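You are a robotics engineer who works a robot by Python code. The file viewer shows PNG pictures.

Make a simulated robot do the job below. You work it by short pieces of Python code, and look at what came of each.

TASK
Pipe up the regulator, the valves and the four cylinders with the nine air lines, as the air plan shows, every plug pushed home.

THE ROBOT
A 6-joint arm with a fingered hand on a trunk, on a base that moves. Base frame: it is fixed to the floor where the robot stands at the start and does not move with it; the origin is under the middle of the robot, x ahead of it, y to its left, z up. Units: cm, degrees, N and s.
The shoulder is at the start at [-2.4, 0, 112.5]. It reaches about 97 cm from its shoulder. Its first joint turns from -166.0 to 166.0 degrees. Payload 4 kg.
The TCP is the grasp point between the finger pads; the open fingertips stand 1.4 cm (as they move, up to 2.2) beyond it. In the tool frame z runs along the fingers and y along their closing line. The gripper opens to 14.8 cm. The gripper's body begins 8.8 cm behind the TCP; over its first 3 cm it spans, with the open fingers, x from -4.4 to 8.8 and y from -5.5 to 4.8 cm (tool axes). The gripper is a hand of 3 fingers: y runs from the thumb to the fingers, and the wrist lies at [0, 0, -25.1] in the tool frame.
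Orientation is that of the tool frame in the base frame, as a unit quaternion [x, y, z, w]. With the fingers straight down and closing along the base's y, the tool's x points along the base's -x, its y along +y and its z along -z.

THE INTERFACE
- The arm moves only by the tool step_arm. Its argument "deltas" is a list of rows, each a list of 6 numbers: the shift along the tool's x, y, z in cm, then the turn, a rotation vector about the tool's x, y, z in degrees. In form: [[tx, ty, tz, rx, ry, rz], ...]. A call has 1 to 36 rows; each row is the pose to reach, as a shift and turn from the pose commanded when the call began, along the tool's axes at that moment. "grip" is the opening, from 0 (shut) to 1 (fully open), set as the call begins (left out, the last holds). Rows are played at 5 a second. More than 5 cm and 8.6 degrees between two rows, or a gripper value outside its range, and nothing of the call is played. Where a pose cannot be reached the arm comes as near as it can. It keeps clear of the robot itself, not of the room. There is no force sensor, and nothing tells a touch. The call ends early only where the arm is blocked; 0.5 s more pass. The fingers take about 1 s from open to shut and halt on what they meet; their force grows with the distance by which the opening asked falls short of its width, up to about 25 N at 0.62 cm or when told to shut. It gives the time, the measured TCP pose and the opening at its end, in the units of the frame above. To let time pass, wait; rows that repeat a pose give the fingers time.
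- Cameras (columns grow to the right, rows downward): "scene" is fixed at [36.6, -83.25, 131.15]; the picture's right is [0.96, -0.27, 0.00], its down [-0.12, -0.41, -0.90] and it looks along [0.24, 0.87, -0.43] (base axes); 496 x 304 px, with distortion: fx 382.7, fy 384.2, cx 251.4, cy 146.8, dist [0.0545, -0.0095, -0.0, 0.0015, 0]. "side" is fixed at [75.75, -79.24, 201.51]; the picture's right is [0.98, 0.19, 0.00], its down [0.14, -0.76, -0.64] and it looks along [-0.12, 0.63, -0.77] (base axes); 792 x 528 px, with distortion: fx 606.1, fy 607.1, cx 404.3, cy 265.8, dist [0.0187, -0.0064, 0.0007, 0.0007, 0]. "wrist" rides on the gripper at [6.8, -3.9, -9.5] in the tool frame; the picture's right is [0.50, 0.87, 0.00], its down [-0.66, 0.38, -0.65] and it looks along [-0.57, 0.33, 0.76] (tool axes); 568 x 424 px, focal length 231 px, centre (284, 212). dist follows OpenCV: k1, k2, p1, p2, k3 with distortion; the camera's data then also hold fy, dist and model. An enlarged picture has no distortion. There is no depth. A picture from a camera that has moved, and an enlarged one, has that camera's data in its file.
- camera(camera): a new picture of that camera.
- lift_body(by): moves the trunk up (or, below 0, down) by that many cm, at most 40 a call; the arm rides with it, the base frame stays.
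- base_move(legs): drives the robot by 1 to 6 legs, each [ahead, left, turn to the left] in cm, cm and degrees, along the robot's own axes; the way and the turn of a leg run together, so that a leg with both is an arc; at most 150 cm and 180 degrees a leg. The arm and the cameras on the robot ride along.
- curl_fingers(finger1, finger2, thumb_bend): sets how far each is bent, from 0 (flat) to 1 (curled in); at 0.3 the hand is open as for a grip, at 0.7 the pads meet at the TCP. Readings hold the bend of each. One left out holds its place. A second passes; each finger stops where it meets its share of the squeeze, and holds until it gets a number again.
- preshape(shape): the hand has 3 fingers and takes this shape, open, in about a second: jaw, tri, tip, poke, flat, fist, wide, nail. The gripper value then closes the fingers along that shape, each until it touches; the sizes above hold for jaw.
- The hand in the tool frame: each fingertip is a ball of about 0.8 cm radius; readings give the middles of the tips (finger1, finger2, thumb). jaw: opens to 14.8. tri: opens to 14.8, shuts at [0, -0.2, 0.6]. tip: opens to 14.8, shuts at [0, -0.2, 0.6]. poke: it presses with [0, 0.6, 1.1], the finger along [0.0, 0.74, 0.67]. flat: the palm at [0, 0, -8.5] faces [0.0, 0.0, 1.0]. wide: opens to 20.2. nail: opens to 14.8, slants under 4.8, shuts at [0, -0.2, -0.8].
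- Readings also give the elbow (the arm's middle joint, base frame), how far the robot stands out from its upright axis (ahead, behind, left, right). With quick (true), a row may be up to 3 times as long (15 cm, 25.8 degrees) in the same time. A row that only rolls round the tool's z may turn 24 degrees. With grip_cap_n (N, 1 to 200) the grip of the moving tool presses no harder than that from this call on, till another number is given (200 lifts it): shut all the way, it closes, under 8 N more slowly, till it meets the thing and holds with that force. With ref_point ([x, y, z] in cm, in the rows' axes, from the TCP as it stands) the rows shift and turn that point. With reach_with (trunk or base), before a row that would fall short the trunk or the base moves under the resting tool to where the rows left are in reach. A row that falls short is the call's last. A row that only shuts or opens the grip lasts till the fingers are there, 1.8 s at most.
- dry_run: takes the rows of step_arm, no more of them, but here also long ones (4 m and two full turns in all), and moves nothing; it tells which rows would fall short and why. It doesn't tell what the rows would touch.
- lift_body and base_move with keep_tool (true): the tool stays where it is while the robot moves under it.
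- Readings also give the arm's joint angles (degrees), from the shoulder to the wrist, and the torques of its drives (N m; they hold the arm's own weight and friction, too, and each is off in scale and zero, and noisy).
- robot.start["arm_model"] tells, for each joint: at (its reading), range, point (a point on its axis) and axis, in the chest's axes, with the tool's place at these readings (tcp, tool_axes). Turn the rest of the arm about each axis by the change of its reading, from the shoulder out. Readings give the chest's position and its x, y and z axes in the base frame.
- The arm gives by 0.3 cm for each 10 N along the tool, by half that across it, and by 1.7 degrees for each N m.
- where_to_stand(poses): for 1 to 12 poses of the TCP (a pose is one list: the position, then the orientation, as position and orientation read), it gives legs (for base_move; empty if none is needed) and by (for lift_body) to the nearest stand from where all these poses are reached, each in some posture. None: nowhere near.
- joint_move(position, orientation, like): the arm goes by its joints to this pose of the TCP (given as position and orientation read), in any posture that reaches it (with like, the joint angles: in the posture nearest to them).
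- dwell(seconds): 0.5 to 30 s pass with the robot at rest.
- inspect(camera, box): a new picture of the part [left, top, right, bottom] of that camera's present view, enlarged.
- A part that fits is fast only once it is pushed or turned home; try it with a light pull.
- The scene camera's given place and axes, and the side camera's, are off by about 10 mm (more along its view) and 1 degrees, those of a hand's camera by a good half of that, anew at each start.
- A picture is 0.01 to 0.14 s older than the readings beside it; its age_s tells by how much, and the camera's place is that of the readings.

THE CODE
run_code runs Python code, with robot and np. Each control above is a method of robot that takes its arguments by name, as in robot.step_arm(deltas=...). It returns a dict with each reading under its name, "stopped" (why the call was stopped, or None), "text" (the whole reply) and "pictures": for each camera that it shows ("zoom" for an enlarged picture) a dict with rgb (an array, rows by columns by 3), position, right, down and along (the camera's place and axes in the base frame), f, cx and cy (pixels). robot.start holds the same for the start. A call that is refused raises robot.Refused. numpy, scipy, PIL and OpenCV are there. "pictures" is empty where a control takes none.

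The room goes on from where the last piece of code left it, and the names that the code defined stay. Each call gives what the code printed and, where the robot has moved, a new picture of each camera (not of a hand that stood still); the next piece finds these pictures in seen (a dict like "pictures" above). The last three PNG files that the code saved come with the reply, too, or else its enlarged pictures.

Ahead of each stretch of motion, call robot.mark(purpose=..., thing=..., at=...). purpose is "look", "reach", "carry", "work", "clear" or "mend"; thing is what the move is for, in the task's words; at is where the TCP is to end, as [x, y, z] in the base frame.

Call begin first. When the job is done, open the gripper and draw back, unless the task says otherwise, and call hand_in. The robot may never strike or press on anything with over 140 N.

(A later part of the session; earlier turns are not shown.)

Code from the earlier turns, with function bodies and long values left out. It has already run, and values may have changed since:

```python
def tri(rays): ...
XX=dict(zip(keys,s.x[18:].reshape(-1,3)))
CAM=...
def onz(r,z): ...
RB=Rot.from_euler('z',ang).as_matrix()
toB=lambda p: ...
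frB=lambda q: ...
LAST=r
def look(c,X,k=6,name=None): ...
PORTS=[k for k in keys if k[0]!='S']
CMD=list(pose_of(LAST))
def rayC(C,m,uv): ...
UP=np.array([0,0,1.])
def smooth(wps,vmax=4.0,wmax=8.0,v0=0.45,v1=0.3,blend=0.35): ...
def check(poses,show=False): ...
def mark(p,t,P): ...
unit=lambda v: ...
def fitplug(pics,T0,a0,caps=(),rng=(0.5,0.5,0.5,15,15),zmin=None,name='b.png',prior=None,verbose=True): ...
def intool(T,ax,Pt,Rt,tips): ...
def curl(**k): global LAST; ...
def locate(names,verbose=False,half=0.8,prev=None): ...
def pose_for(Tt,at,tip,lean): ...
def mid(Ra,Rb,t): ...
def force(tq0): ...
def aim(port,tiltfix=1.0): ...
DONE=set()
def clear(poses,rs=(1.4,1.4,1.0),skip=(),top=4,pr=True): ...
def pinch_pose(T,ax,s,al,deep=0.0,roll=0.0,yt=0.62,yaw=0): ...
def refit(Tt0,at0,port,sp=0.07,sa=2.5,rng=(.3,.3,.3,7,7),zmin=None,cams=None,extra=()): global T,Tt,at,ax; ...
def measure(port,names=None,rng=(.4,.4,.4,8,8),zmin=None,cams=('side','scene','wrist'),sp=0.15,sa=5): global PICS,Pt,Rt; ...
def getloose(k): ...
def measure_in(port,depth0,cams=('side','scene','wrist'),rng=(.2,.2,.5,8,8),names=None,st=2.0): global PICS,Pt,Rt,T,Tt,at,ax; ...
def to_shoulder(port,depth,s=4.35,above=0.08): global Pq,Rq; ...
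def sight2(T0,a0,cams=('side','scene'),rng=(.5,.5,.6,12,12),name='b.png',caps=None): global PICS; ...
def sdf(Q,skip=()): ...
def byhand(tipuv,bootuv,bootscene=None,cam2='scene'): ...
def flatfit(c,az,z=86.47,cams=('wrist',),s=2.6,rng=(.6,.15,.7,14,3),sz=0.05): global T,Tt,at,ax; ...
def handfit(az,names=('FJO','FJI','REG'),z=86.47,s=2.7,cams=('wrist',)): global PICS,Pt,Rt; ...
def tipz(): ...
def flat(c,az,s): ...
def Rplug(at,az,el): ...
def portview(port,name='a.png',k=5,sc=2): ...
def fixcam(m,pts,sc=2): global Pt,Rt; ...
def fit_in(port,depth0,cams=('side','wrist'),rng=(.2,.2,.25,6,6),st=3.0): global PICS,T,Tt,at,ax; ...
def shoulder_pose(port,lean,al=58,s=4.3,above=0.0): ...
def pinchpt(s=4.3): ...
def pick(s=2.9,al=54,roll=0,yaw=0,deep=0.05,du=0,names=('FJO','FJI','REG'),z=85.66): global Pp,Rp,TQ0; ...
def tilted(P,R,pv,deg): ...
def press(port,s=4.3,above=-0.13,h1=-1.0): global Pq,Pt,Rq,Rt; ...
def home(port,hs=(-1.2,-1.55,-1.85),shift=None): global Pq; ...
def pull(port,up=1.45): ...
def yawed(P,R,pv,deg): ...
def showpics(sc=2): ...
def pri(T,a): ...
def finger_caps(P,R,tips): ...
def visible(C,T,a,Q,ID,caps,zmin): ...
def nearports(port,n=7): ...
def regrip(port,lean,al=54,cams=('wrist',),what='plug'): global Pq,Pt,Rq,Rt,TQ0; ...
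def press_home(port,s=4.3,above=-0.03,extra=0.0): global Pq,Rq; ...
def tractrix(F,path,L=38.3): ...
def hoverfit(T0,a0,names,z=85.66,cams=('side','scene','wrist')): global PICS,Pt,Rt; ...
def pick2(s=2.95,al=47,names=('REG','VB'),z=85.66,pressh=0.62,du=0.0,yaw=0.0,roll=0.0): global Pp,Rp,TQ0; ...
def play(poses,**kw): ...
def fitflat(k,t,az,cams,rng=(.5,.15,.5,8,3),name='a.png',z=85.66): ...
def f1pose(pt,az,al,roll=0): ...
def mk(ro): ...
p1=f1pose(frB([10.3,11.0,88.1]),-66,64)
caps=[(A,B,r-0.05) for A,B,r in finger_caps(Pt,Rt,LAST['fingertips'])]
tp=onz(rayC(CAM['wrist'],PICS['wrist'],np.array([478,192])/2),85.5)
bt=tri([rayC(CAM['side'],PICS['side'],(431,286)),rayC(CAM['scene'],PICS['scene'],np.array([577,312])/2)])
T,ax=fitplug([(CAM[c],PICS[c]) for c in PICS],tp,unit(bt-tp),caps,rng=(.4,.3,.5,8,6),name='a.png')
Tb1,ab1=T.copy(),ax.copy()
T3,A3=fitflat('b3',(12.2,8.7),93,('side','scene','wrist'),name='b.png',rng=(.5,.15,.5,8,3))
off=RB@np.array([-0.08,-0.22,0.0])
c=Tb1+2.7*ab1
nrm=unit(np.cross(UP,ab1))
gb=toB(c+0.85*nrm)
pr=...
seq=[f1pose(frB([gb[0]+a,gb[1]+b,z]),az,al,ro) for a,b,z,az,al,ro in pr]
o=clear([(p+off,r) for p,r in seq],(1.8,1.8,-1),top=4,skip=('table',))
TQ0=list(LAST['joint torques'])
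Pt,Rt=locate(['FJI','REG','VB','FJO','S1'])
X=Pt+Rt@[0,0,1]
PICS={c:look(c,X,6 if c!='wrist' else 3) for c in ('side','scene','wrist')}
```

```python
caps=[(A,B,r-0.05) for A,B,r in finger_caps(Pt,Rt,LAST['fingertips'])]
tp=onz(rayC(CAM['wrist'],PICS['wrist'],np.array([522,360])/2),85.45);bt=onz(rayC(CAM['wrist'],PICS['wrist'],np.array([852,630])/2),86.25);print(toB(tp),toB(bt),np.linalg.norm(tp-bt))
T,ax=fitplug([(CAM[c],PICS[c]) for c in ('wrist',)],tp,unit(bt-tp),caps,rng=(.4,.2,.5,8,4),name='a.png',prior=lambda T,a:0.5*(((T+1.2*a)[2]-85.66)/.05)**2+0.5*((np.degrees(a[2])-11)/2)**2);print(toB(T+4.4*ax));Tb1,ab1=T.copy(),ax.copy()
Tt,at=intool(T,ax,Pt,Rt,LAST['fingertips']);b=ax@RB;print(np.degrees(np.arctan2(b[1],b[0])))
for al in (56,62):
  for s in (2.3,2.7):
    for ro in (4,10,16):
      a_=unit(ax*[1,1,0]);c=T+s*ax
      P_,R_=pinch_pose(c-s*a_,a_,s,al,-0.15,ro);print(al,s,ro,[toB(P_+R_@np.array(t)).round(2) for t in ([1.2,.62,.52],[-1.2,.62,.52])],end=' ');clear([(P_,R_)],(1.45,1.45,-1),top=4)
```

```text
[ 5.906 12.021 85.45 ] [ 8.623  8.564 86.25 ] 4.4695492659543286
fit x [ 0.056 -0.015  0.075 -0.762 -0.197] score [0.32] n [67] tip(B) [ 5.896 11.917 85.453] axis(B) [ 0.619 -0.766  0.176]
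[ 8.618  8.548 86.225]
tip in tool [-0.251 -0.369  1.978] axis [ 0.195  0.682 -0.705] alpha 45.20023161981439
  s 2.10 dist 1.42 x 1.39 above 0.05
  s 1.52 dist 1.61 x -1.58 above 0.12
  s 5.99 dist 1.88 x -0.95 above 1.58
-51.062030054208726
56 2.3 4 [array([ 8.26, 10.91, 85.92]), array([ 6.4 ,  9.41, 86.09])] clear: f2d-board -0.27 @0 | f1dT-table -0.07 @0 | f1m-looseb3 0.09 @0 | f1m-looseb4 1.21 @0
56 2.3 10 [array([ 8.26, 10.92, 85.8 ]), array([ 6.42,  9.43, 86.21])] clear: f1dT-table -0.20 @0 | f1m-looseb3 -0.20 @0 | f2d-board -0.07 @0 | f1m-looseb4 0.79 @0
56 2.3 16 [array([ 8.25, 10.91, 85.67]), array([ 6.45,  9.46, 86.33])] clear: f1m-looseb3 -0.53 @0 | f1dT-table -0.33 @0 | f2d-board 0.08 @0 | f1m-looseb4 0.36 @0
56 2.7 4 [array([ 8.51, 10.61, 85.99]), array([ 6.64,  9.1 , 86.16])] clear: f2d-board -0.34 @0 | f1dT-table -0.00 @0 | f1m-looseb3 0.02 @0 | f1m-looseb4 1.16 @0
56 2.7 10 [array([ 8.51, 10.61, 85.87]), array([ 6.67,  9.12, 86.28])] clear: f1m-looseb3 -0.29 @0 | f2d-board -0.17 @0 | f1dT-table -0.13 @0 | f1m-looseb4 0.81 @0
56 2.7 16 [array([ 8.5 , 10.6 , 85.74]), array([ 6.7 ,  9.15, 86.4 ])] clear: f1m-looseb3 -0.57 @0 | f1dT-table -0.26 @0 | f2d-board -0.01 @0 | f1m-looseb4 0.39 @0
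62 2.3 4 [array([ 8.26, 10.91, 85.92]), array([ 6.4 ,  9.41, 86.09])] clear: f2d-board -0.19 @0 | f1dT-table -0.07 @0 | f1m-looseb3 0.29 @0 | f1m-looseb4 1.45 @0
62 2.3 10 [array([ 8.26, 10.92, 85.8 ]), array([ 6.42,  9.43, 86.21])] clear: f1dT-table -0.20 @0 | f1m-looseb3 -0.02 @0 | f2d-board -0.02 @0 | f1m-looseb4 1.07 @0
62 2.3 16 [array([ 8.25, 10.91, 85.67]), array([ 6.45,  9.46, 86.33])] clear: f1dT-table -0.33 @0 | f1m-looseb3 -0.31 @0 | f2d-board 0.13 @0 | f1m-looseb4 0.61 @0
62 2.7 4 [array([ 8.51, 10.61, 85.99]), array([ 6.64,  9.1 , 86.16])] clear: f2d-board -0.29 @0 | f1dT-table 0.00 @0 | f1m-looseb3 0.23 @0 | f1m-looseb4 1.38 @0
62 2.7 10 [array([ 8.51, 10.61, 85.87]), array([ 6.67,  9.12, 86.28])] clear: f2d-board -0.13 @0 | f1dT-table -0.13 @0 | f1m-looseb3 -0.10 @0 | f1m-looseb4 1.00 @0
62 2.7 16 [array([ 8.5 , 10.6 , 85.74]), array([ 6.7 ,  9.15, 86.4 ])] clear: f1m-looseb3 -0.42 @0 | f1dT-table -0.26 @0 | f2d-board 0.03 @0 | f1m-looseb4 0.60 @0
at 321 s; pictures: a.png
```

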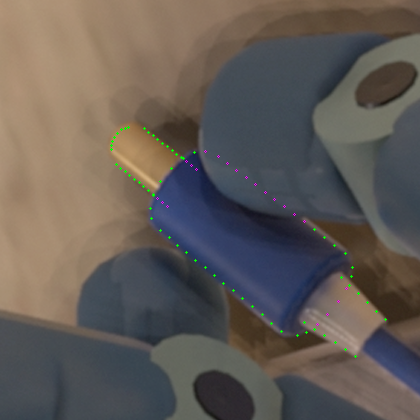

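```python
off=Pt-CMD[0];a_=unit(ax*[1,1,0]);s=2.55;c=T+s*ax
Pp,Rp=pinch_pose(c-s*a_,a_,s,61,0,8,0.65);Pp=Pp-off
tz=np.mean([(Rp@np.array(t))[2] for t in LAST['fingertips'][:2]]);Pp[2]=c[2]+0.21-0.55-tz-off[2]
h0=CMD[0][2]-Pp[2];print(h0,toB(Pp)-toB(CMD[0]))
seq=[((CMD[0]+Pp)/2+UP*(h0/2+0.2),mid(CMD[1],Rp,.5)),(Pp+UP*(h0+0.1),Rp),(Pp+UP*0.3,Rp),(Pp+UP*0.07,Rp),(Pp,Rp)]
o=clear([(p+off,r) for p,r in seq],(1.8,1.8,-1),top=4,skip=('table','board'));assert o[0][1][0]>-0.45
mark('reach','second plug of the blue line',Pp)
play(seq);print(force(TQ0),tipz())
curl(finger1=0.76,finger2=0.76,thumb_bend=0.98);print('F',force(TQ0),tipz())
Pt,Rt=locate(['FJI','REG','VB','FJO','S1']);X=Pt+Rt@[0,0,1];PICS={'wrist':look('wrist',X,4)}
caps=[(A,B,r-0.1) for A,B,r in finger_caps(Pt,Rt,LAST['fingertips'])]
T,ax=fitplug([(CAM['wrist'],PICS['wrist'])],Tb1,ab1,caps,rng=(.6,.3,.6,12,8),name='a.png',prior=lambda T,a:0.5*(((T+1.2*a)[2]-85.68)/.08)**2+0.5*((np.degrees(a[2])-11)/3)**2)
Tt,at=intool(T,ax,Pt,Rt,LAST['fingertips'])
```

```text
0.34823172893459287 [ 0.519 -0.508 -0.348]
clear: f1m-looseb3 -0.48 @4 | f1m-looseb4 0.66 @4 | f2m-FJfoot 1.58 @4 | f2p-FJ 1.77 @0
Traceback (most recent call last):
  File "code233", line 6, in <module>
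    o=clear([(p+off,r) for p,r in seq],(1.8,1.8,-1),top=4,skip=('table','board'));assert o[0][1][0]>-0.45
                                                                                         ^^^^^^^^^^^^^^^^
AssertionError
at 321 s; pictures: none, as the robot has not moved
```

```python
Pp,Rp=pinch_pose(c-s*a_,a_,s,61,0,6,0.65);Pp=Pp-off
tz=np.mean([(Rp@np.array(t))[2] for t in LAST['fingertips'][:2]]);Pp[2]=c[2]+0.21-0.55-tz-off[2]
h0=CMD[0][2]-Pp[2]
seq=[((CMD[0]+Pp)/2+UP*(h0/2+0.2),mid(CMD[1],Rp,.5)),(Pp+UP*(h0+0.2),Rp),(Pp+UP*0.3,Rp),(Pp+UP*0.07,Rp),(Pp,Rp)]
mark('reach','second plug of the blue line',Pp)
play(seq);print(force(TQ0),tipz())
curl(finger1=0.76,finger2=0.76,thumb_bend=0.98);print('F',force(TQ0),tipz())
Pt,Rt=locate(['FJI','REG','VB','FJO','S1']);X=Pt+Rt@[0,0,1];PICS={'wrist':look('wrist',X,4)}
caps=[(A,B,r-0.1) for A,B,r in finger_caps(Pt,Rt,LAST['fingertips'])]
T,ax=fitplug([(CAM['wrist'],PICS['wrist'])],Tb1,ab1,caps,rng=(.6,.3,.6,12,8),name='a.png',prior=lambda T,a:0.5*(((T+1.2*a)[2]-85.68)/.08)**2+0.5*((np.degrees(a[2])-11)/3)**2)
Tt,at=intool(T,ax,Pt,Rt,LAST['fingertips'])
```

```text
t 322.7 stopped None TCP(B) [ 7.301 10.587 86.94 ] err [-0.133  0.053  0.221] [-0.115  0.176  0.213] gap 3.18
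  tips [[1.37, 0.74, 0.64], [-1.42, 0.86, 0.63], [-0.03, 2.69, -3.5]] q [-7.8, 41.5, 0.0, 94.5, 23.9, 59.7, 44.3] tq [0.64, -16.78, -0.37, -4.26, -0.78, -0.74, 0.01]
[0.088 3.116 7.318] [85.88 86.13]
t 323.8 None bend [0.68, 0.68, 1.0] tips [[1.11, 0.33, 0.47], [-1.13, 0.49, 0.48], [-0.07, 2.68, -3.6]] err [-0.213 -0.038 -0.079] tq [0.5, -20.2, -0.06, -5.65, -0.07, -0.05, 0.1]
F [-0.446  1.999 -0.107] [85.95 86.11]
seen []
true-cmd [-0.039 -0.225  0.002] [-0.226  0.224  0.039]
fit x [-0.084  0.058 -0.262 -2.65  -1.274] score [0.3] n [57] tip(B) [ 5.747 12.146 85.49 ] axis(B) [ 0.656 -0.739  0.153]
tip in tool [ 0.01  -1.557  2.276] axis [ 0.028  0.787 -0.616] alpha 51.983309174501606
  s 2.63 dist 1.06 x 1.02 above 0.26
  s 2.69 dist 1.23 x -1.22 above 0.15
  s 6.95 dist 2.04 x -0.28 above 2.02
at 324 s; pictures: scene, wrist, side, a.png
```

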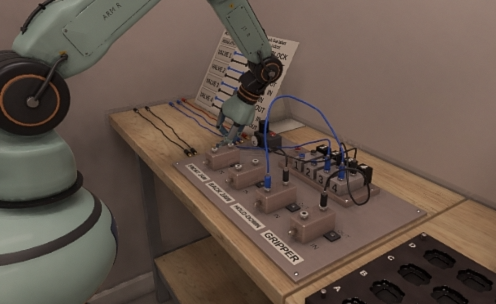

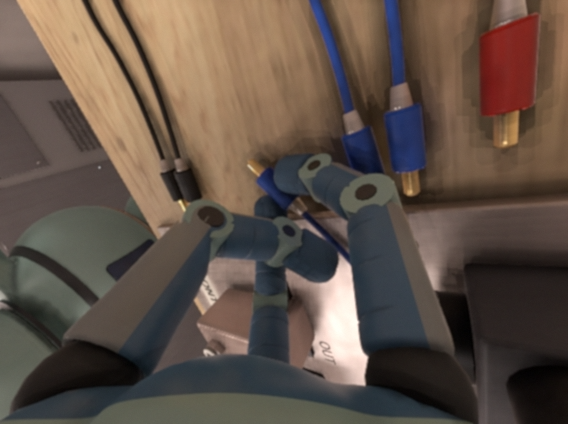

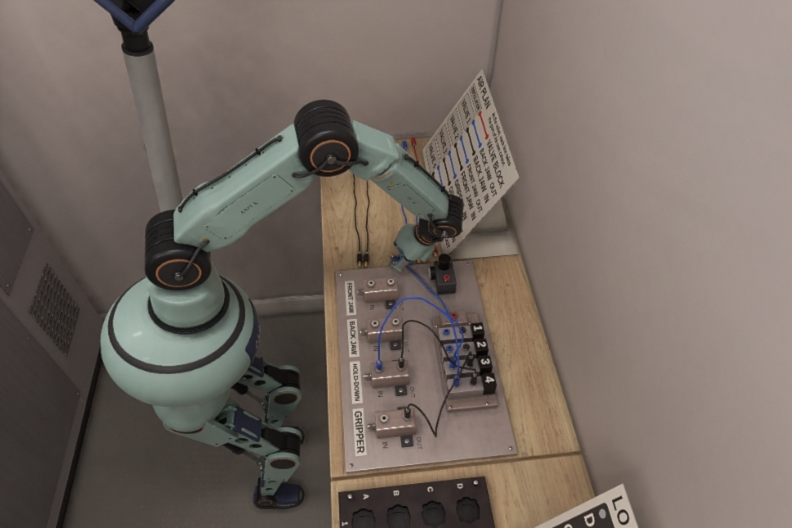

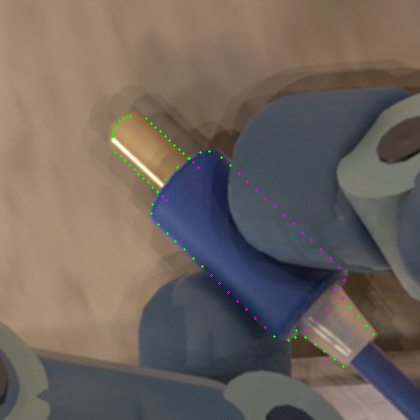

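```python
Ph,Rh=pose_for(Tt,at,XX['GRI']+1.3*UP,-115)
P0=CMD[0].copy()
wps=[(P0+RB@[0.1,-0.3,1.8],CMD[1].copy()),(frB([7.3,7,95]),Rplug(at,-52,28)),(frB([4,-3,103]),Rplug(at,-48,48)),(frB([-1.5,-13,107]),Rplug(at,-25,55)),(frB([-4,-23,107]),Rplug(at,5,58)),(frB([-3,-31,103]),Rplug(at,42,68)),(Ph+RB@[-0.3,-0.2,2.5],Rplug(at,62,84)),(Ph,Rh)]
ps=smooth(wps,vmax=3);print(check(ps,True));clear(ps[2:],(1.4,1.4,-1),top=6)
A=XX['V3b']+3.2*UP
print([round(float(np.linalg.norm(p+r@(Tt+4.4*at)-A)),1) for p,r in ps])
```

```text
rows 26 ik err 0.00 min [ -10.  -13.    0.   92.  -14.   33. -149.] max [ 59.  44.   0. 136.  47.  82.  67.] end [  59.   44.    0.   92.   47.   82. -149.]
[[  -7.   40.    0.   95.   24.   60.   44.]
 [  -8.   34.    0.  100.   20.   56.   48.]
 [  -9.   27.    0.  105.   15.   50.   53.]
 [ -10.   21.    0.  110.    9.   46.   58.]
 [ -10.   17.    0.  113.    3.   45.   60.]
 [  -9.   12.    0.  116.   -2.   44.   63.]
 [  -9.    8.    0.  119.   -8.   43.   65.]
 [  -8.    4.    0.  122.  -13.   42.   67.]
 [  -5.   -1.    0.  126.  -14.   40.   60.]
 [  -1.   -5.    0.  129.  -13.   38.   50.]
 [   4.   -9.    0.  132.  -10.   36.   37.]
 [  10.  -12.    0.  135.   -5.   34.   22.]
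 [  18.  -13.    0.  136.    5.   33.   -1.]
 [  27.  -12.    0.  136.   16.   33.  -26.]
 [  35.  -11.    0.  135.   25.   36.  -48.]
 [  41.   -8.    0.  133.   32.   39.  -67.]
 [  46.   -4.    0.  131.   38.   43.  -84.]
 [  50.    1.    0.  128.   42.   46.  -98.]
 [  53.    6.    0.  125.   44.   51. -109.]
 [  55.   11.    0.  120.   44.   55. -119.]
 [  57.   17.    0.  115.   44.   60. -127.]
 [  58.   24.    0.  110.   45.   66. -135.]
 [  59.   31.    0.  104.   46.   72. -141.]
 [  59.   37.    0.   97.   45.   77. -145.]
 [  59.   42.    0.   94.   46.   80. -148.]
 [  59.   44.    0.   92.   47.   82. -149.]]
True
clear: f2d-linek4 1.84 @23 | f2d-plugGRO 2.00 @23 | f2dT-portGRI 3.33 @23 | f2d-FJ 4.07 @0 | f2dT-portGRO 4.11 @23 | f2dT-GR 4.29 @23
[33.5, 32.0, 30.5, 29.0, 27.3, 25.8, 24.6, 23.7, 22.9, 22.5, 22.4, 22.7, 22.3, 22.1, 22.2, 22.4, 21.9, 21.5, 21.2, 21.1, 20.8, 20.1, 19.5, 19.2, 18.8, 18.5]
at 324 s; pictures: none, as the robot has not moved
```

```python
mark('carry','second plug of the blue line to GRIPPER IN',Ph)
ps=smooth(wps[:4],vmax=3);play(ps)
def gripcheck(cams=('wrist','side','scene'),names=None):
    global Pt,Rt,PICS
    Pt,Rt=locate(names or [k for k in PORTS if k not in DONE]);X=Pt+Rt@(Tt+2*at)
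    PICS={c:look(c,X,4 if c=='wrist' else 6) for c in cams};refit(Tt.copy(),at.copy(),'GRI',.35,10,(.7,.7,.5,14,14))
gripcheck()
```

```text
t 327.0 stopped None TCP(B) [ -1.53 -12.97 106.86] err [-0.03  0.03 -0.14] [-0.293  0.26   0.154] gap 3.28
  tips [[1.18, 0.51, 0.53], [-1.04, 0.72, 0.5], [0.03, 2.69, -3.51]] q [10.8, -12.7, 0.0, 135.1, -5.6, 34.0, 20.7] tq [0.33, -5.73, -0.01, -8.23, -0.14, -0.37, 0.09]
seen ['BJI', 'BJO', 'V1b', 'V1k', 'V2b', 'V2k', 'VB']
pnp 7 maxerr 0.18 bad []
true-cmd [ 0.059 -0.001 -0.016] [-0.208  0.199  0.113]
fit x [-0.099  0.007  0.04  -4.438  6.952] score [0.39, 0.43, 0.46] n [59, 23, 44] tip(B) [ -2.258 -12.643 104.464] axis(B) [ 0.62  -0.292  0.728]
tip in tool [-0.065 -1.584  2.153] axis [ 0.024  0.867 -0.498] alpha 60.16474447140811
  s 2.65 dist 1.24 x 1.18 above 0.37
  s 2.80 dist 1.08 x -1.04 above 0.29
  s 6.53 dist 2.79 x -0.06 above 2.78
moved in hand [-0.075 -0.027 -0.123] 8.19137459799532  tip-port [-2.258 20.949 13.628] tilt [ 35.533 -16.731]
at 327 s; pictures: scene, wrist, side, b.png
```

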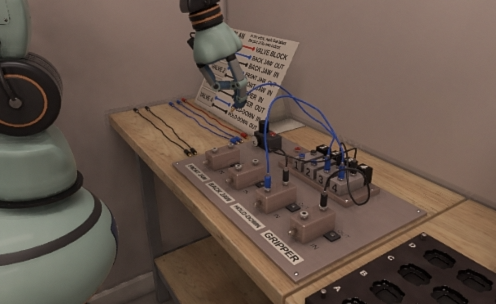

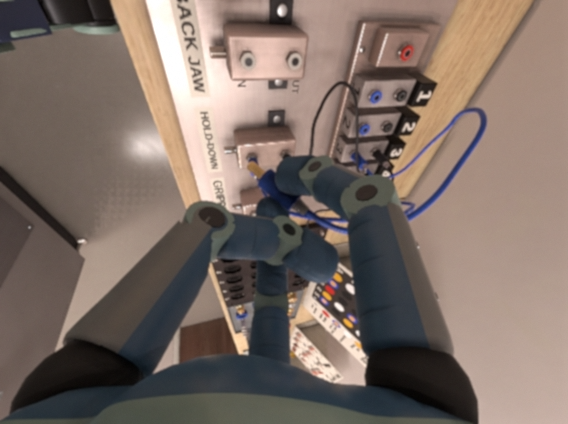

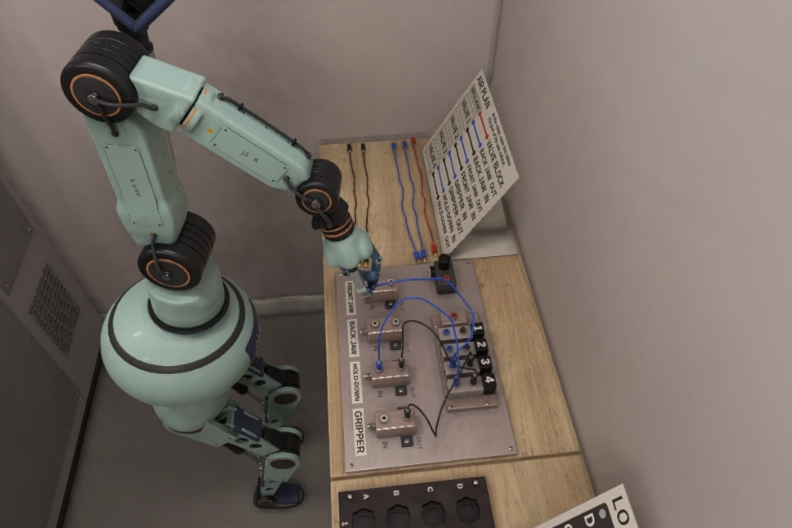

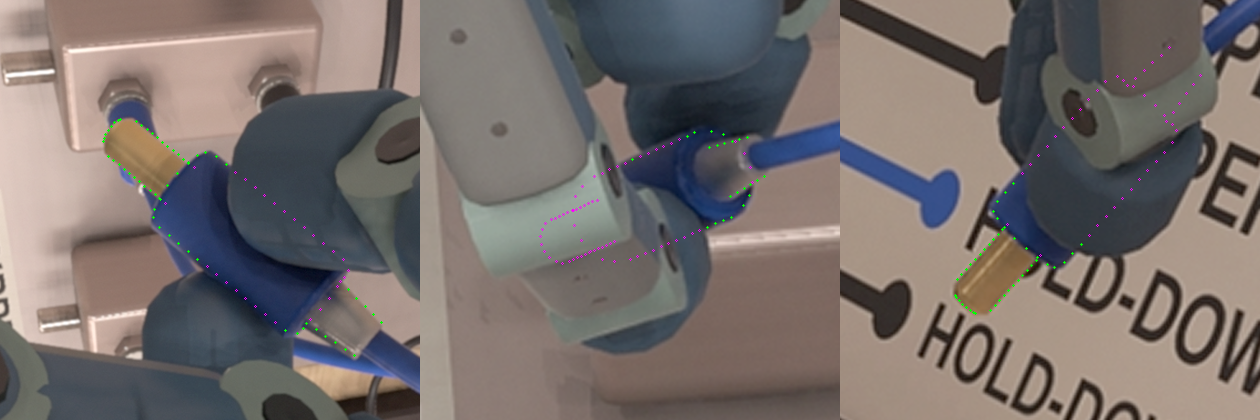

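```python
Ph,Rh=pose_for(Tt,at,XX['GRI']+1.5*UP,-118)
wps=[(frB([-4.5,-22,108]),Rplug(at,3,54)),(frB([-3.5,-30.5,104]),Rplug(at,38,66)),(Ph+RB@[-0.4,-0.2,2.8],Rplug(at,58,84)),(Ph,Rh)]
ps=smooth(wps,vmax=3);assert check(ps);o=clear(ps,(1.4,1.4,-1),top=4);assert o[0][1][0]>0.5
play(ps);TQ0=list(LAST['joint torques'])
measure('GRI',sp=.35,sa=10,rng=(.7,.7,.5,14,14));portview('GRI')
```

```text
rows 15 ik err 0.00 min [  15.  -15.    0.   91.    0.   31. -152.] max [ 62.  48.   0. 138.  52.  87.   9.] end [  61.   48.    0.   91.   51.   87. -152.]
clear: f2d-linek4 2.44 @14 | f2d-plugGRO 2.47 @14 | f2dT-portGRI 3.47 @14 | f2dT-portGRO 4.40 @14
t 330.4 stopped None TCP(B) [ -0.692 -34.56   94.81 ] err [-0.167 -0.026  0.028] [-0.022  0.469  0.204] gap 3.28
  tips [[1.18, 0.51, 0.53], [-1.04, 0.72, 0.5], [-0.01, 2.65, -3.62]] q [61.6, 48.2, 0.0, 91.4, 50.9, 87.6, -151.5] tq [3.39, -21.86, -0.01, -5.2, 0.41, 0.66, 0.03]
seen ['GRI', 'BJI', 'V1b', 'VB']
pnp 4 maxerr 0.25 bad []
true-cmd [-0.141 -0.053  0.144] [-0.061  0.427  0.207]
fit x [-0.012  0.035 -0.009  0.214  0.616] score [0.32, 0, 0.37] n [28, 0, 57] tip(B) [ -0.141 -33.662  92.466] axis(B) [0.018 0.005 1.   ]
tip in tool [-0.092 -1.593  2.153] axis [ 0.016  0.871 -0.49 ] alpha 60.64238100612778
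  s 2.65 dist 1.29 x 1.23 above 0.38
  s 2.81 dist 1.04 x -0.99 above 0.31
  s 6.53 dist 2.95 x -0.02 above 2.95
moved in hand [-0.027 -0.009  0.   ] 0.65209841546851  tip-port [-0.141 -0.07   1.631] tilt [1.043 0.276]
at 330 s; pictures: scene, wrist, side, b.png, a.png
```

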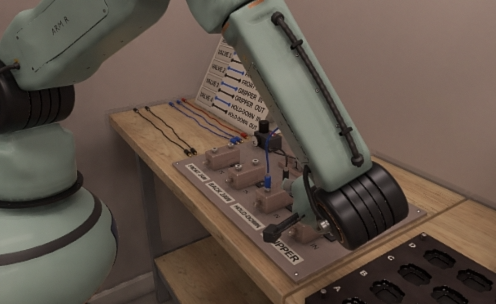

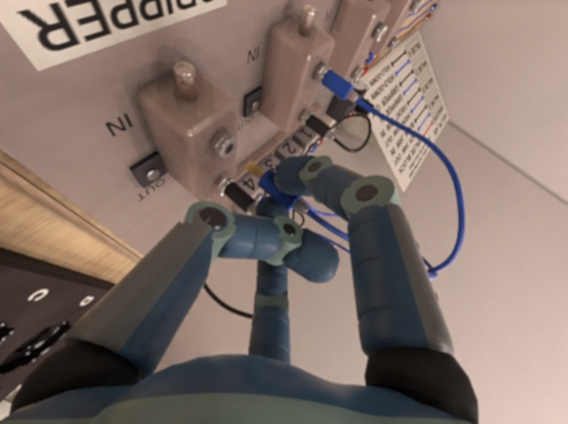

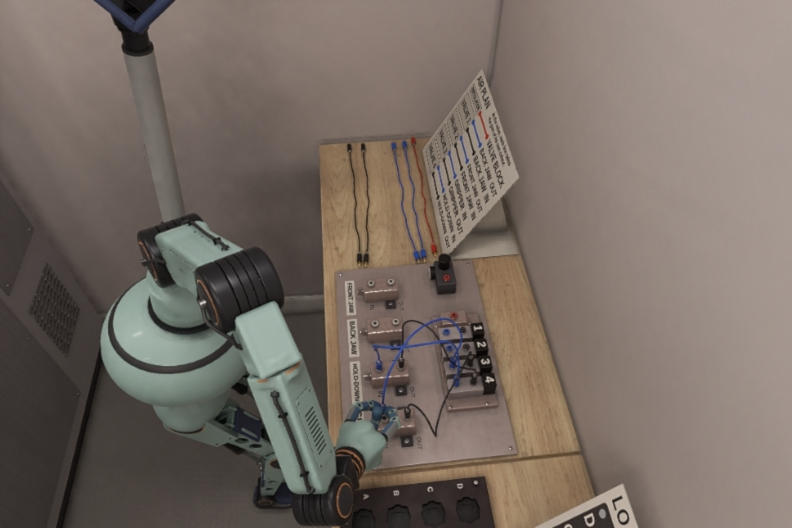

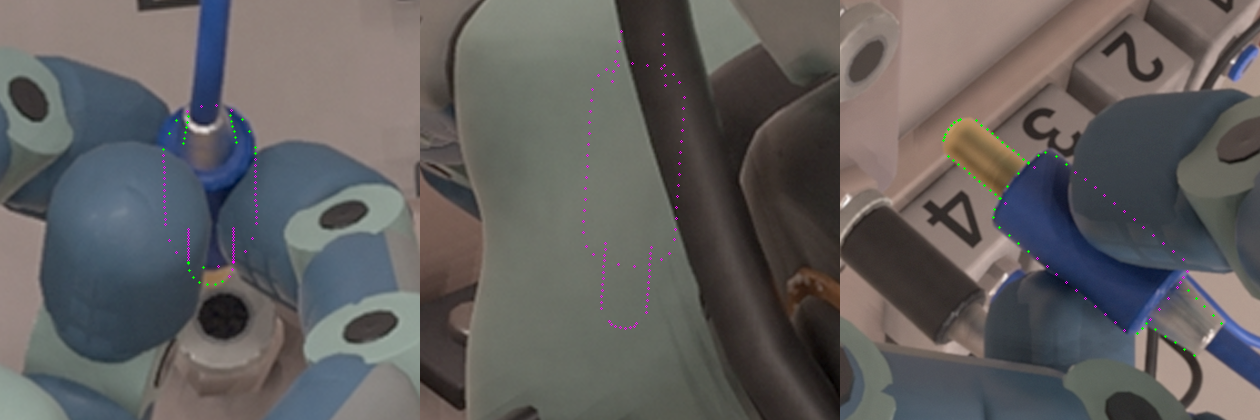

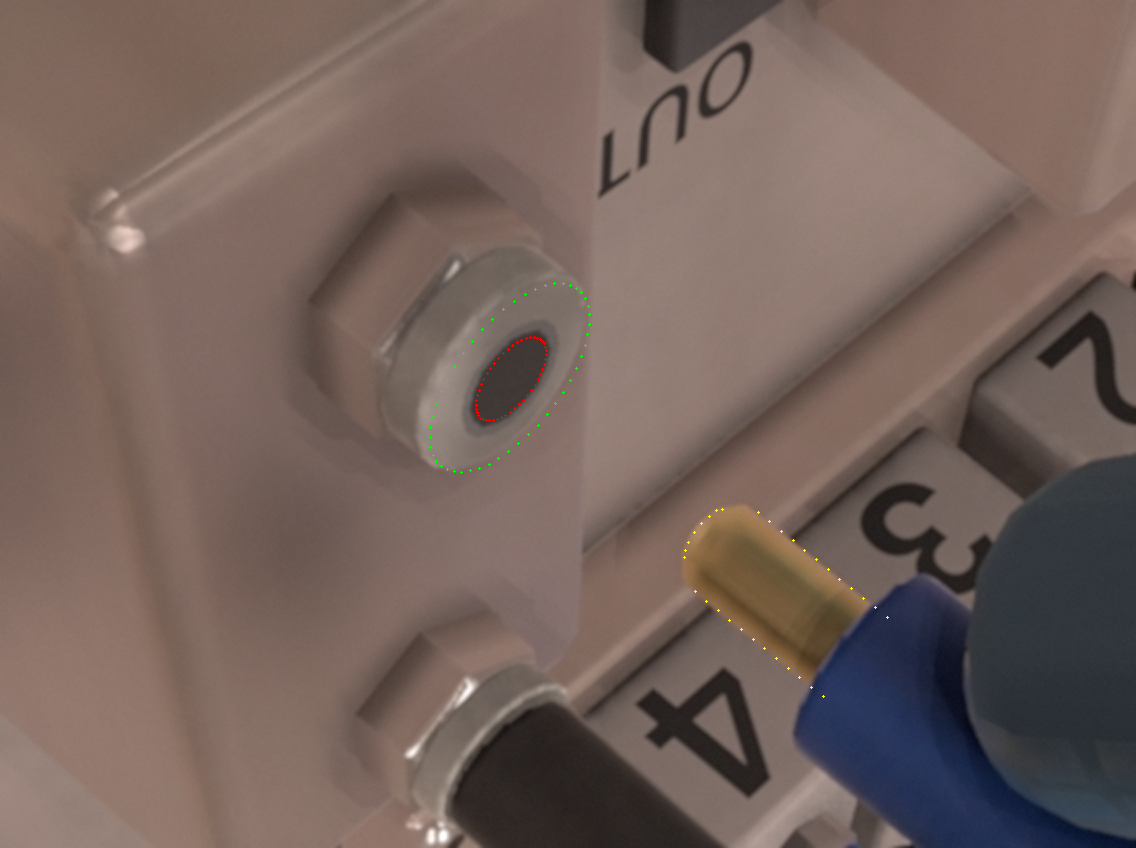

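```python
Pi,Ri=aim('GRI');mark('work','second plug of the blue line: push into GRIPPER IN',Pi-0.85*UP)
play([(Pi+UP*h,Ri) for h in (0.9,0.45,0.3)]);print(force(TQ0))
measure('GRI',sp=.15,sa=3,rng=(.3,.3,.3,6,6),cams=('side','wrist'));portview('GRI')
```

```text
t 331.3 stopped None TCP(B) [ -0.596 -34.349  93.49 ] err [-0.17   0.126  0.051] [-0.075  0.073  0.276] gap 3.28
  tips [[1.18, 0.51, 0.53], [-1.04, 0.72, 0.5], [-0.01, 2.65, -3.62]] q [61.4, 49.8, 0.0, 91.3, 51.8, 87.0, -153.5] tq [3.12, -21.55, -0.17, -5.05, 0.43, 0.58, 0.1]
[-0.444 -0.424  0.629]
seen ['GRI']
pnp 1 maxerr 0.06 bad []
true-cmd [-0.048  0.051  0.15 ] [-0.049  0.219  0.247]
fit x [-0.031 -0.058  0.026  0.125  0.245] score [0.41, 0.35] n [28, 58] tip(B) [  0.041 -33.52   91.171] axis(B) [0.001 0.002 1.   ]
tip in tool [-0.052 -1.601  2.089] axis [ 0.014  0.873 -0.487] alpha 60.86828400409914
  s 2.62 dist 1.24 x 1.20 above 0.33
  s 2.79 dist 1.06 x -1.03 above 0.26
  s 6.49 dist 2.92 x -0.05 above 2.92
moved in hand [ 0.04  -0.007 -0.064] 0.27526708206985623  tip-port [0.041 0.072 0.336] tilt [0.038 0.109]
at 331 s; pictures: scene, wrist, side, b.png, a.png
```

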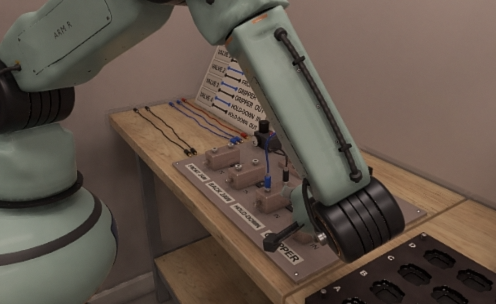

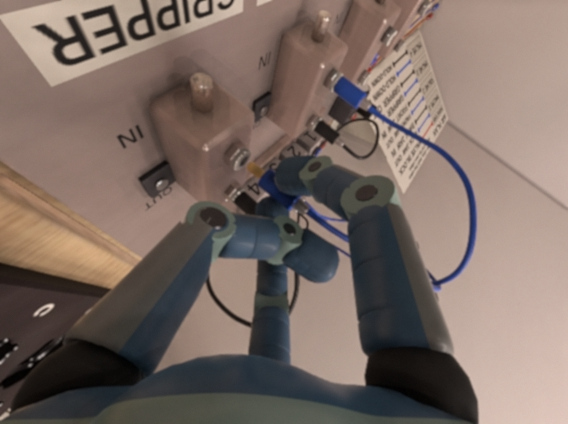

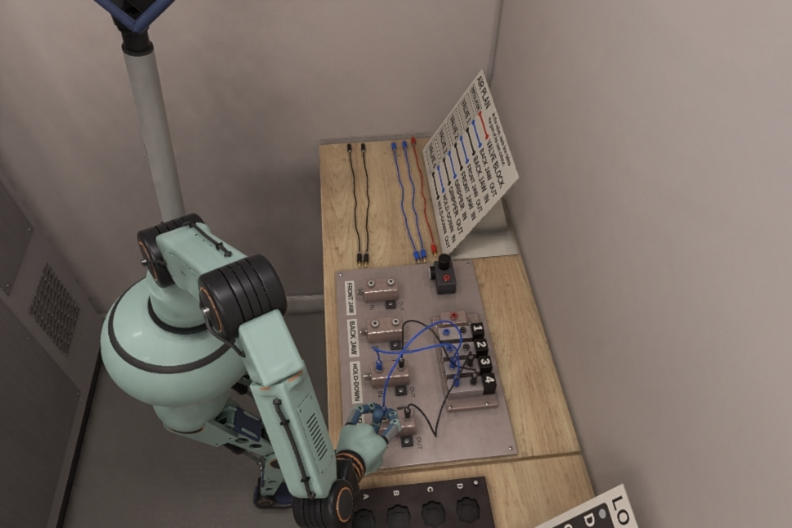

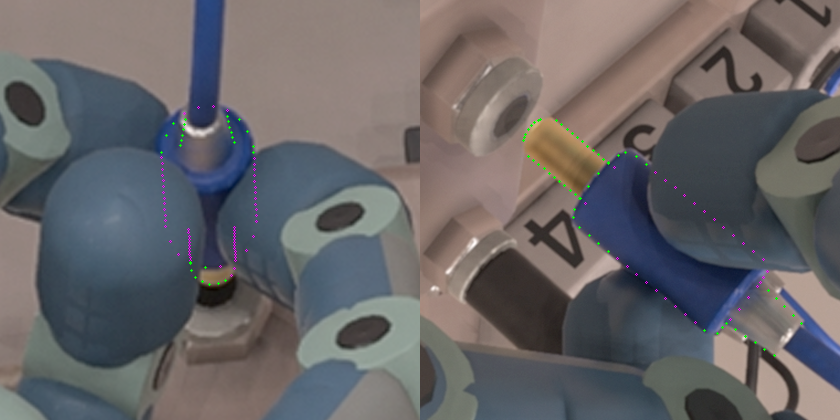

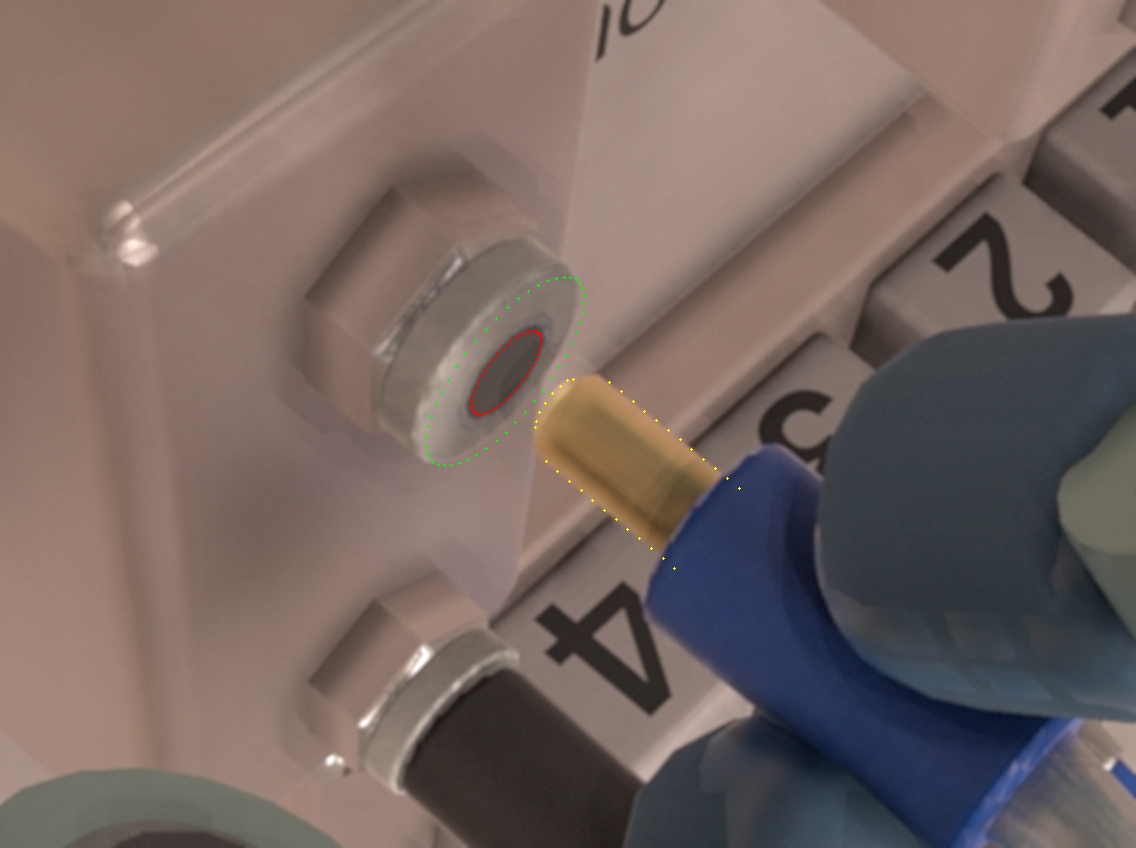

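```python
Pi,Ri=aim('GRI',0.0)
play([(Pi+UP*h,Ri) for h in (0.2,-0.15)]);print(force(TQ0))
measure('GRI',sp=.1,sa=3,rng=(.3,.3,.3,6,6),cams=('side','wrist'),zmin=XX['GRI'][2]+.08);portview('GRI')
```

```text
t 332.0 stopped None TCP(B) [ -0.613 -34.542  92.93 ] err [-0.147  0.005 -0.023] [-0.014  0.217  0.235] gap 3.26
  tips [[1.18, 0.51, 0.53], [-1.04, 0.72, 0.5], [0.0, 2.74, -3.54]] q [61.4, 50.5, 0.0, 90.9, 51.8, 86.8, -153.7] tq [2.39, -22.1, -0.28, -5.42, 0.37, 0.54, 0.14]
[-0.604 -0.521  0.816]
seen ['BJI']
pnp 1 maxerr 0.04 bad []
true-cmd [-0.096 -0.056  0.187] [0.017 0.277 0.31 ]
fit x [ 0.047  0.074 -0.005 -0.455 -1.441] score [0.36, 0.33] n [21, 48] tip(B) [  0.054 -33.64   90.719] axis(B) [-0.023 -0.007  1.   ]
tip in tool [-0.117 -1.555  2.177] axis [ 0.032  0.864 -0.503] alpha 59.7954246845994
  s 2.65 dist 1.27 x 1.21 above 0.38
  s 2.78 dist 1.06 x -1.01 above 0.30
  s 6.59 dist 2.78 x -0.09 above 2.78
moved in hand [-0.065  0.046  0.089] 1.5109760376376786  tip-port [ 0.054 -0.048 -0.117] tilt [-1.345 -0.412]
at 332 s; pictures: scene, wrist, side, b.png, a.png
```

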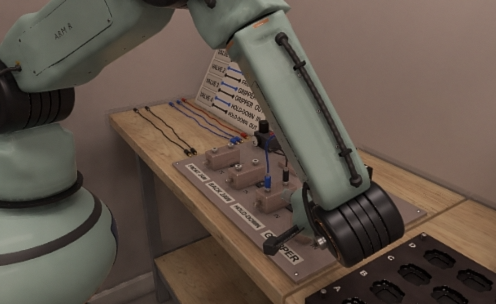

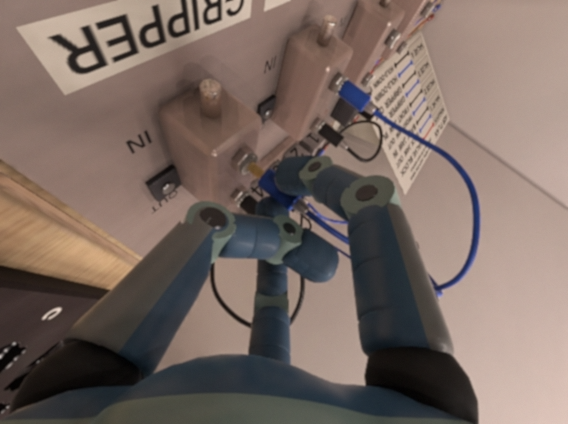

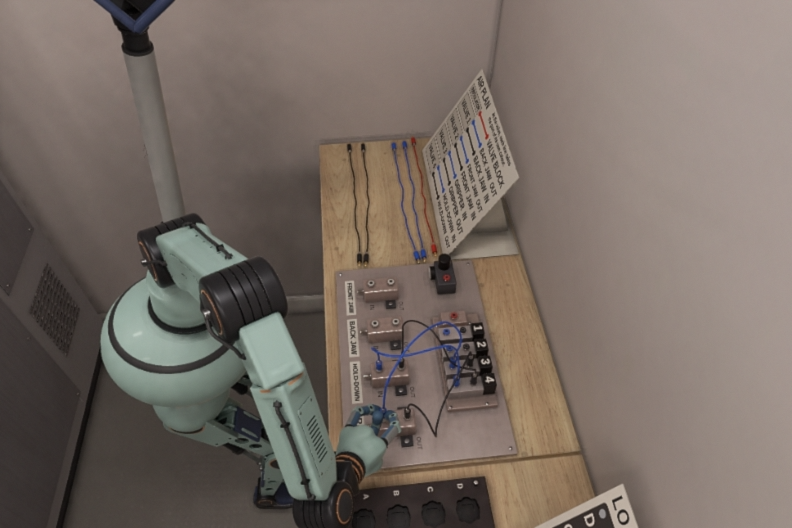

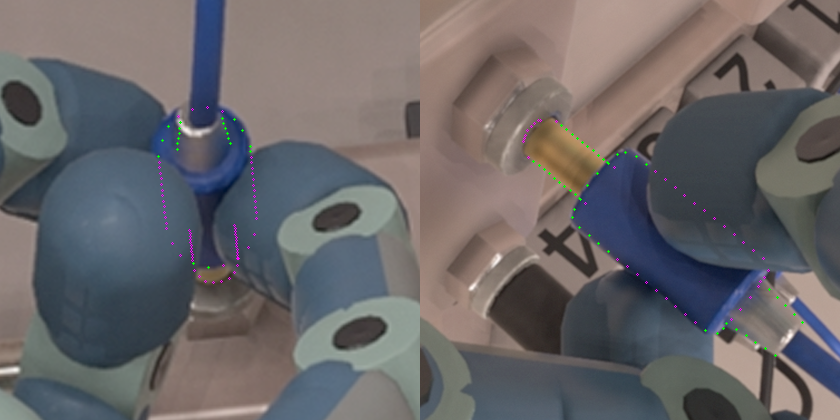

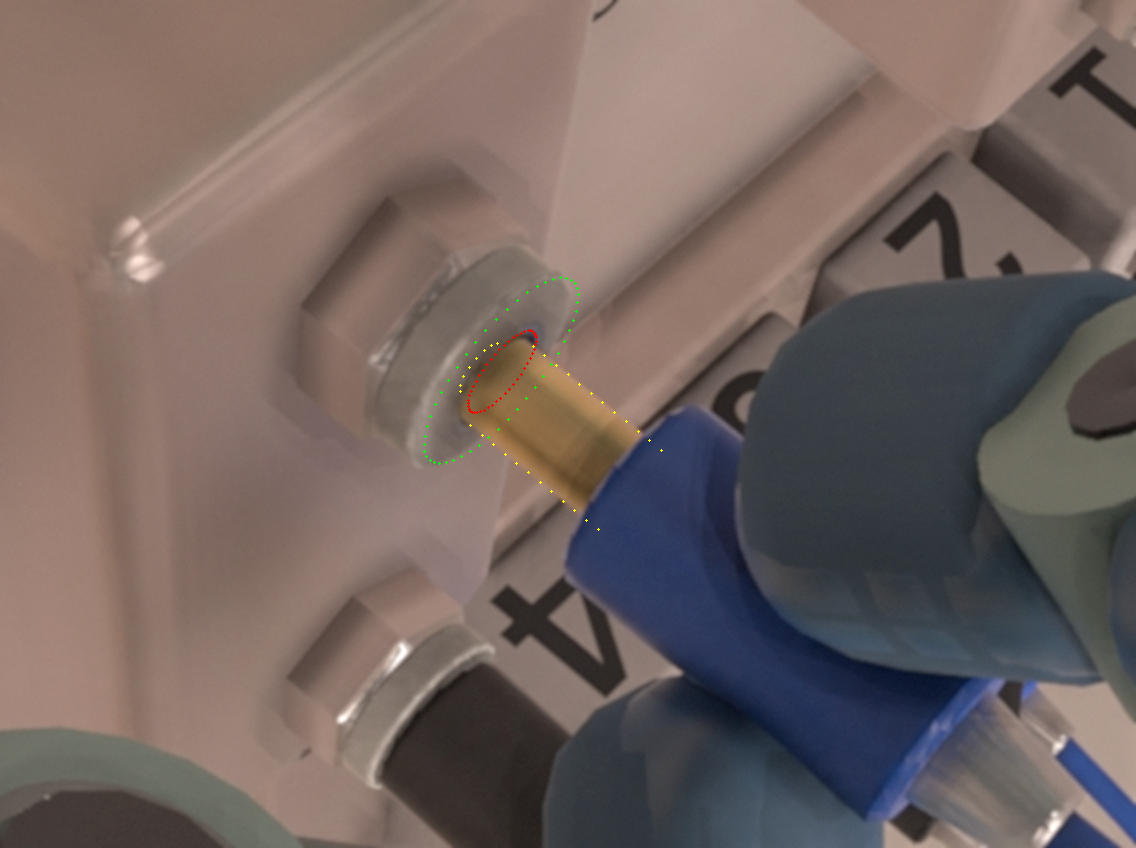

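```python
Pi=Pi+RB@[-0.045,0.04,0]
play([(Pi+UP*h,Ri) for h in (-0.25,-0.5,-0.72,-0.85)]);print(force(TQ0))
Pt,Rt=locate(nearports('GRI'));fit_in('GRI',0.55,cams=('side','wrist'))
```

```text
t 333.1 stopped None TCP(B) [ -0.745 -34.596  92.35 ] err [-0.233 -0.088  0.097] [-0.014  0.217  0.235] gap 3.23
  tips [[1.24, 0.67, 0.58], [-1.15, 0.98, 0.46], [0.1, 2.65, -3.58]] q [61.5, 51.3, 0.0, 90.6, 51.8, 86.5, -154.2] tq [2.5, -19.83, -0.05, -4.94, -0.08, -0.12, 0.09]
[-0.062 -0.649  4.453]
seen ['BJI']
pnp 1 maxerr 0.03 bad []
true-cmd [-0.231 -0.222  0.226] [0.036 0.017 0.19 ]
fit x [-0.045 -0.025  0.012 -1.424 -2.594] score [0.3, 0.34] n [33, 45] tip(B) [  0.029 -33.608  90.299] axis(B) [-0.045 -0.025  0.999]
tip in tool [-0.164 -1.247  2.243] axis [ 0.039  0.851 -0.523] alpha 58.45880458355
  s 2.56 dist 1.37 x 1.31 above 0.41
  s 2.79 dist 1.15 x -1.09 above 0.35
  s 6.37 dist 2.92 x 0.02 above 2.92
tip-port [ 0.029 -0.016 -0.537] tilt [-2.59  -1.422]
at 333 s; pictures: scene, wrist, side, b.png
```

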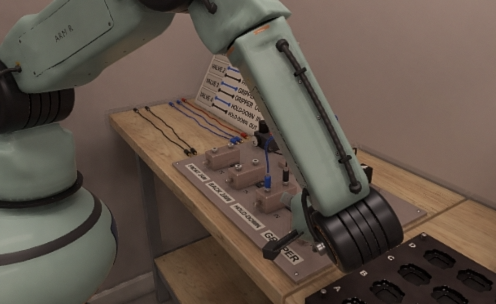

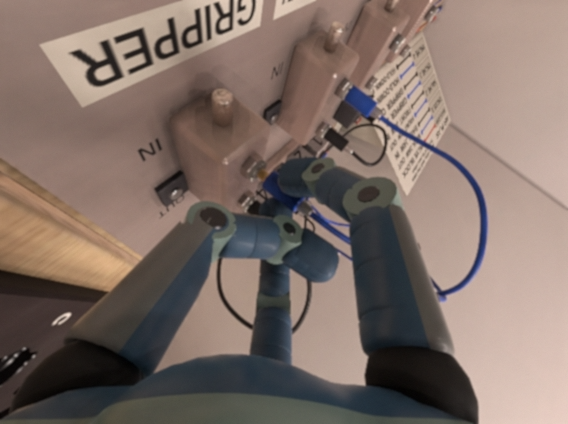

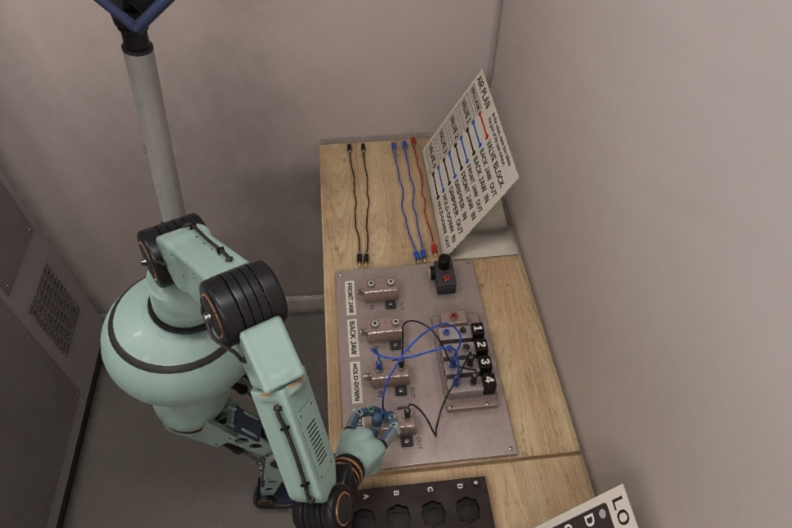

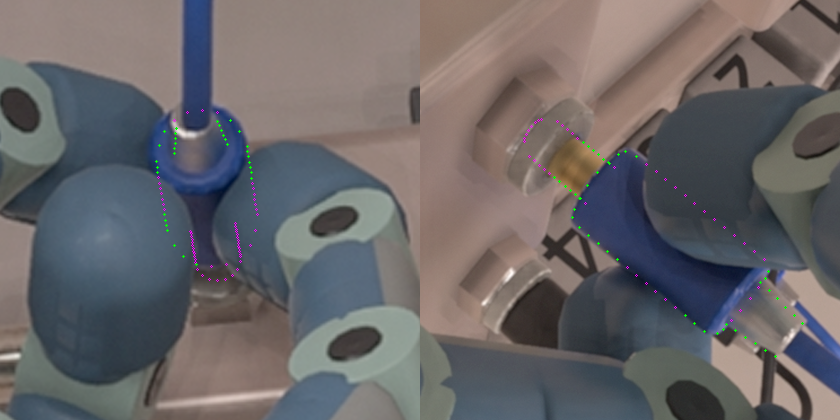

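```python
regrip('GRI',-118,54,('side','wrist'),'second plug of the blue line')
```

```text
rows 4 ik err 0.00 min [  60.   45.    0.   92.   50.   82. -154.] max [  61.   50.    0.   94.   52.   85. -152.] end [  60.   45.    0.   94.   50.   82. -152.]
clear: f2d-plugGRO 1.52 @3 | f2dT-GR 2.66 @0 | f2dT-portGRO 2.69 @0
t 334.1 None bend [0.64, 0.64, 0.97] tips [[1.71, 1.06, 0.48], [-1.75, 1.03, 0.59], [-0.05, 2.81, -3.57]] err [-0.223 -0.123 -0.003] tq [2.94, -21.93, -0.35, -5.69, 0.23, 0.7, 0.07]
t 335.4 stopped None TCP(B) [ -0.398 -34.044  94.47 ] err [-0.183 -0.023  0.028] [0.174 0.406 0.004] gap 3.17
  tips [[1.71, 1.06, 0.48], [-1.75, 1.03, 0.59], [-0.05, 2.81, -3.57]] q [60.0, 44.7, 0.0, 94.5, 49.3, 81.6, -151.7] tq [2.86, -20.44, -0.31, -5.86, 0.21, 0.66, 0.13]
seen ['BJI']
pnp 1 maxerr 0.06 bad []
true-cmd [-0.208 -0.11   0.067] [ 0.149  0.354 -0.024]
fit x [-0.023 -0.034 -0.027  0.221 -1.054] score [0.37, 0.34] n [28, 58] tip(B) [ -0.011 -33.619  90.272] axis(B) [-0.018  0.004  1.   ]
tip in tool [-0.152 -3.045  3.013] axis [ 0.025  0.805 -0.592] alpha 53.67883188696063
  s 4.85 dist 1.79 x 1.74 above -0.39
  s 4.68 dist 1.78 x -1.71 above -0.46
  s 8.62 dist 1.84 x -0.11 above 1.83
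tip-port [-0.012 -0.027 -0.563] tilt [-1.054  0.221]
pinch point: s 4.39 above -0.11 side 0.04
at 335 s; pictures: scene, wrist, side, b.png
```

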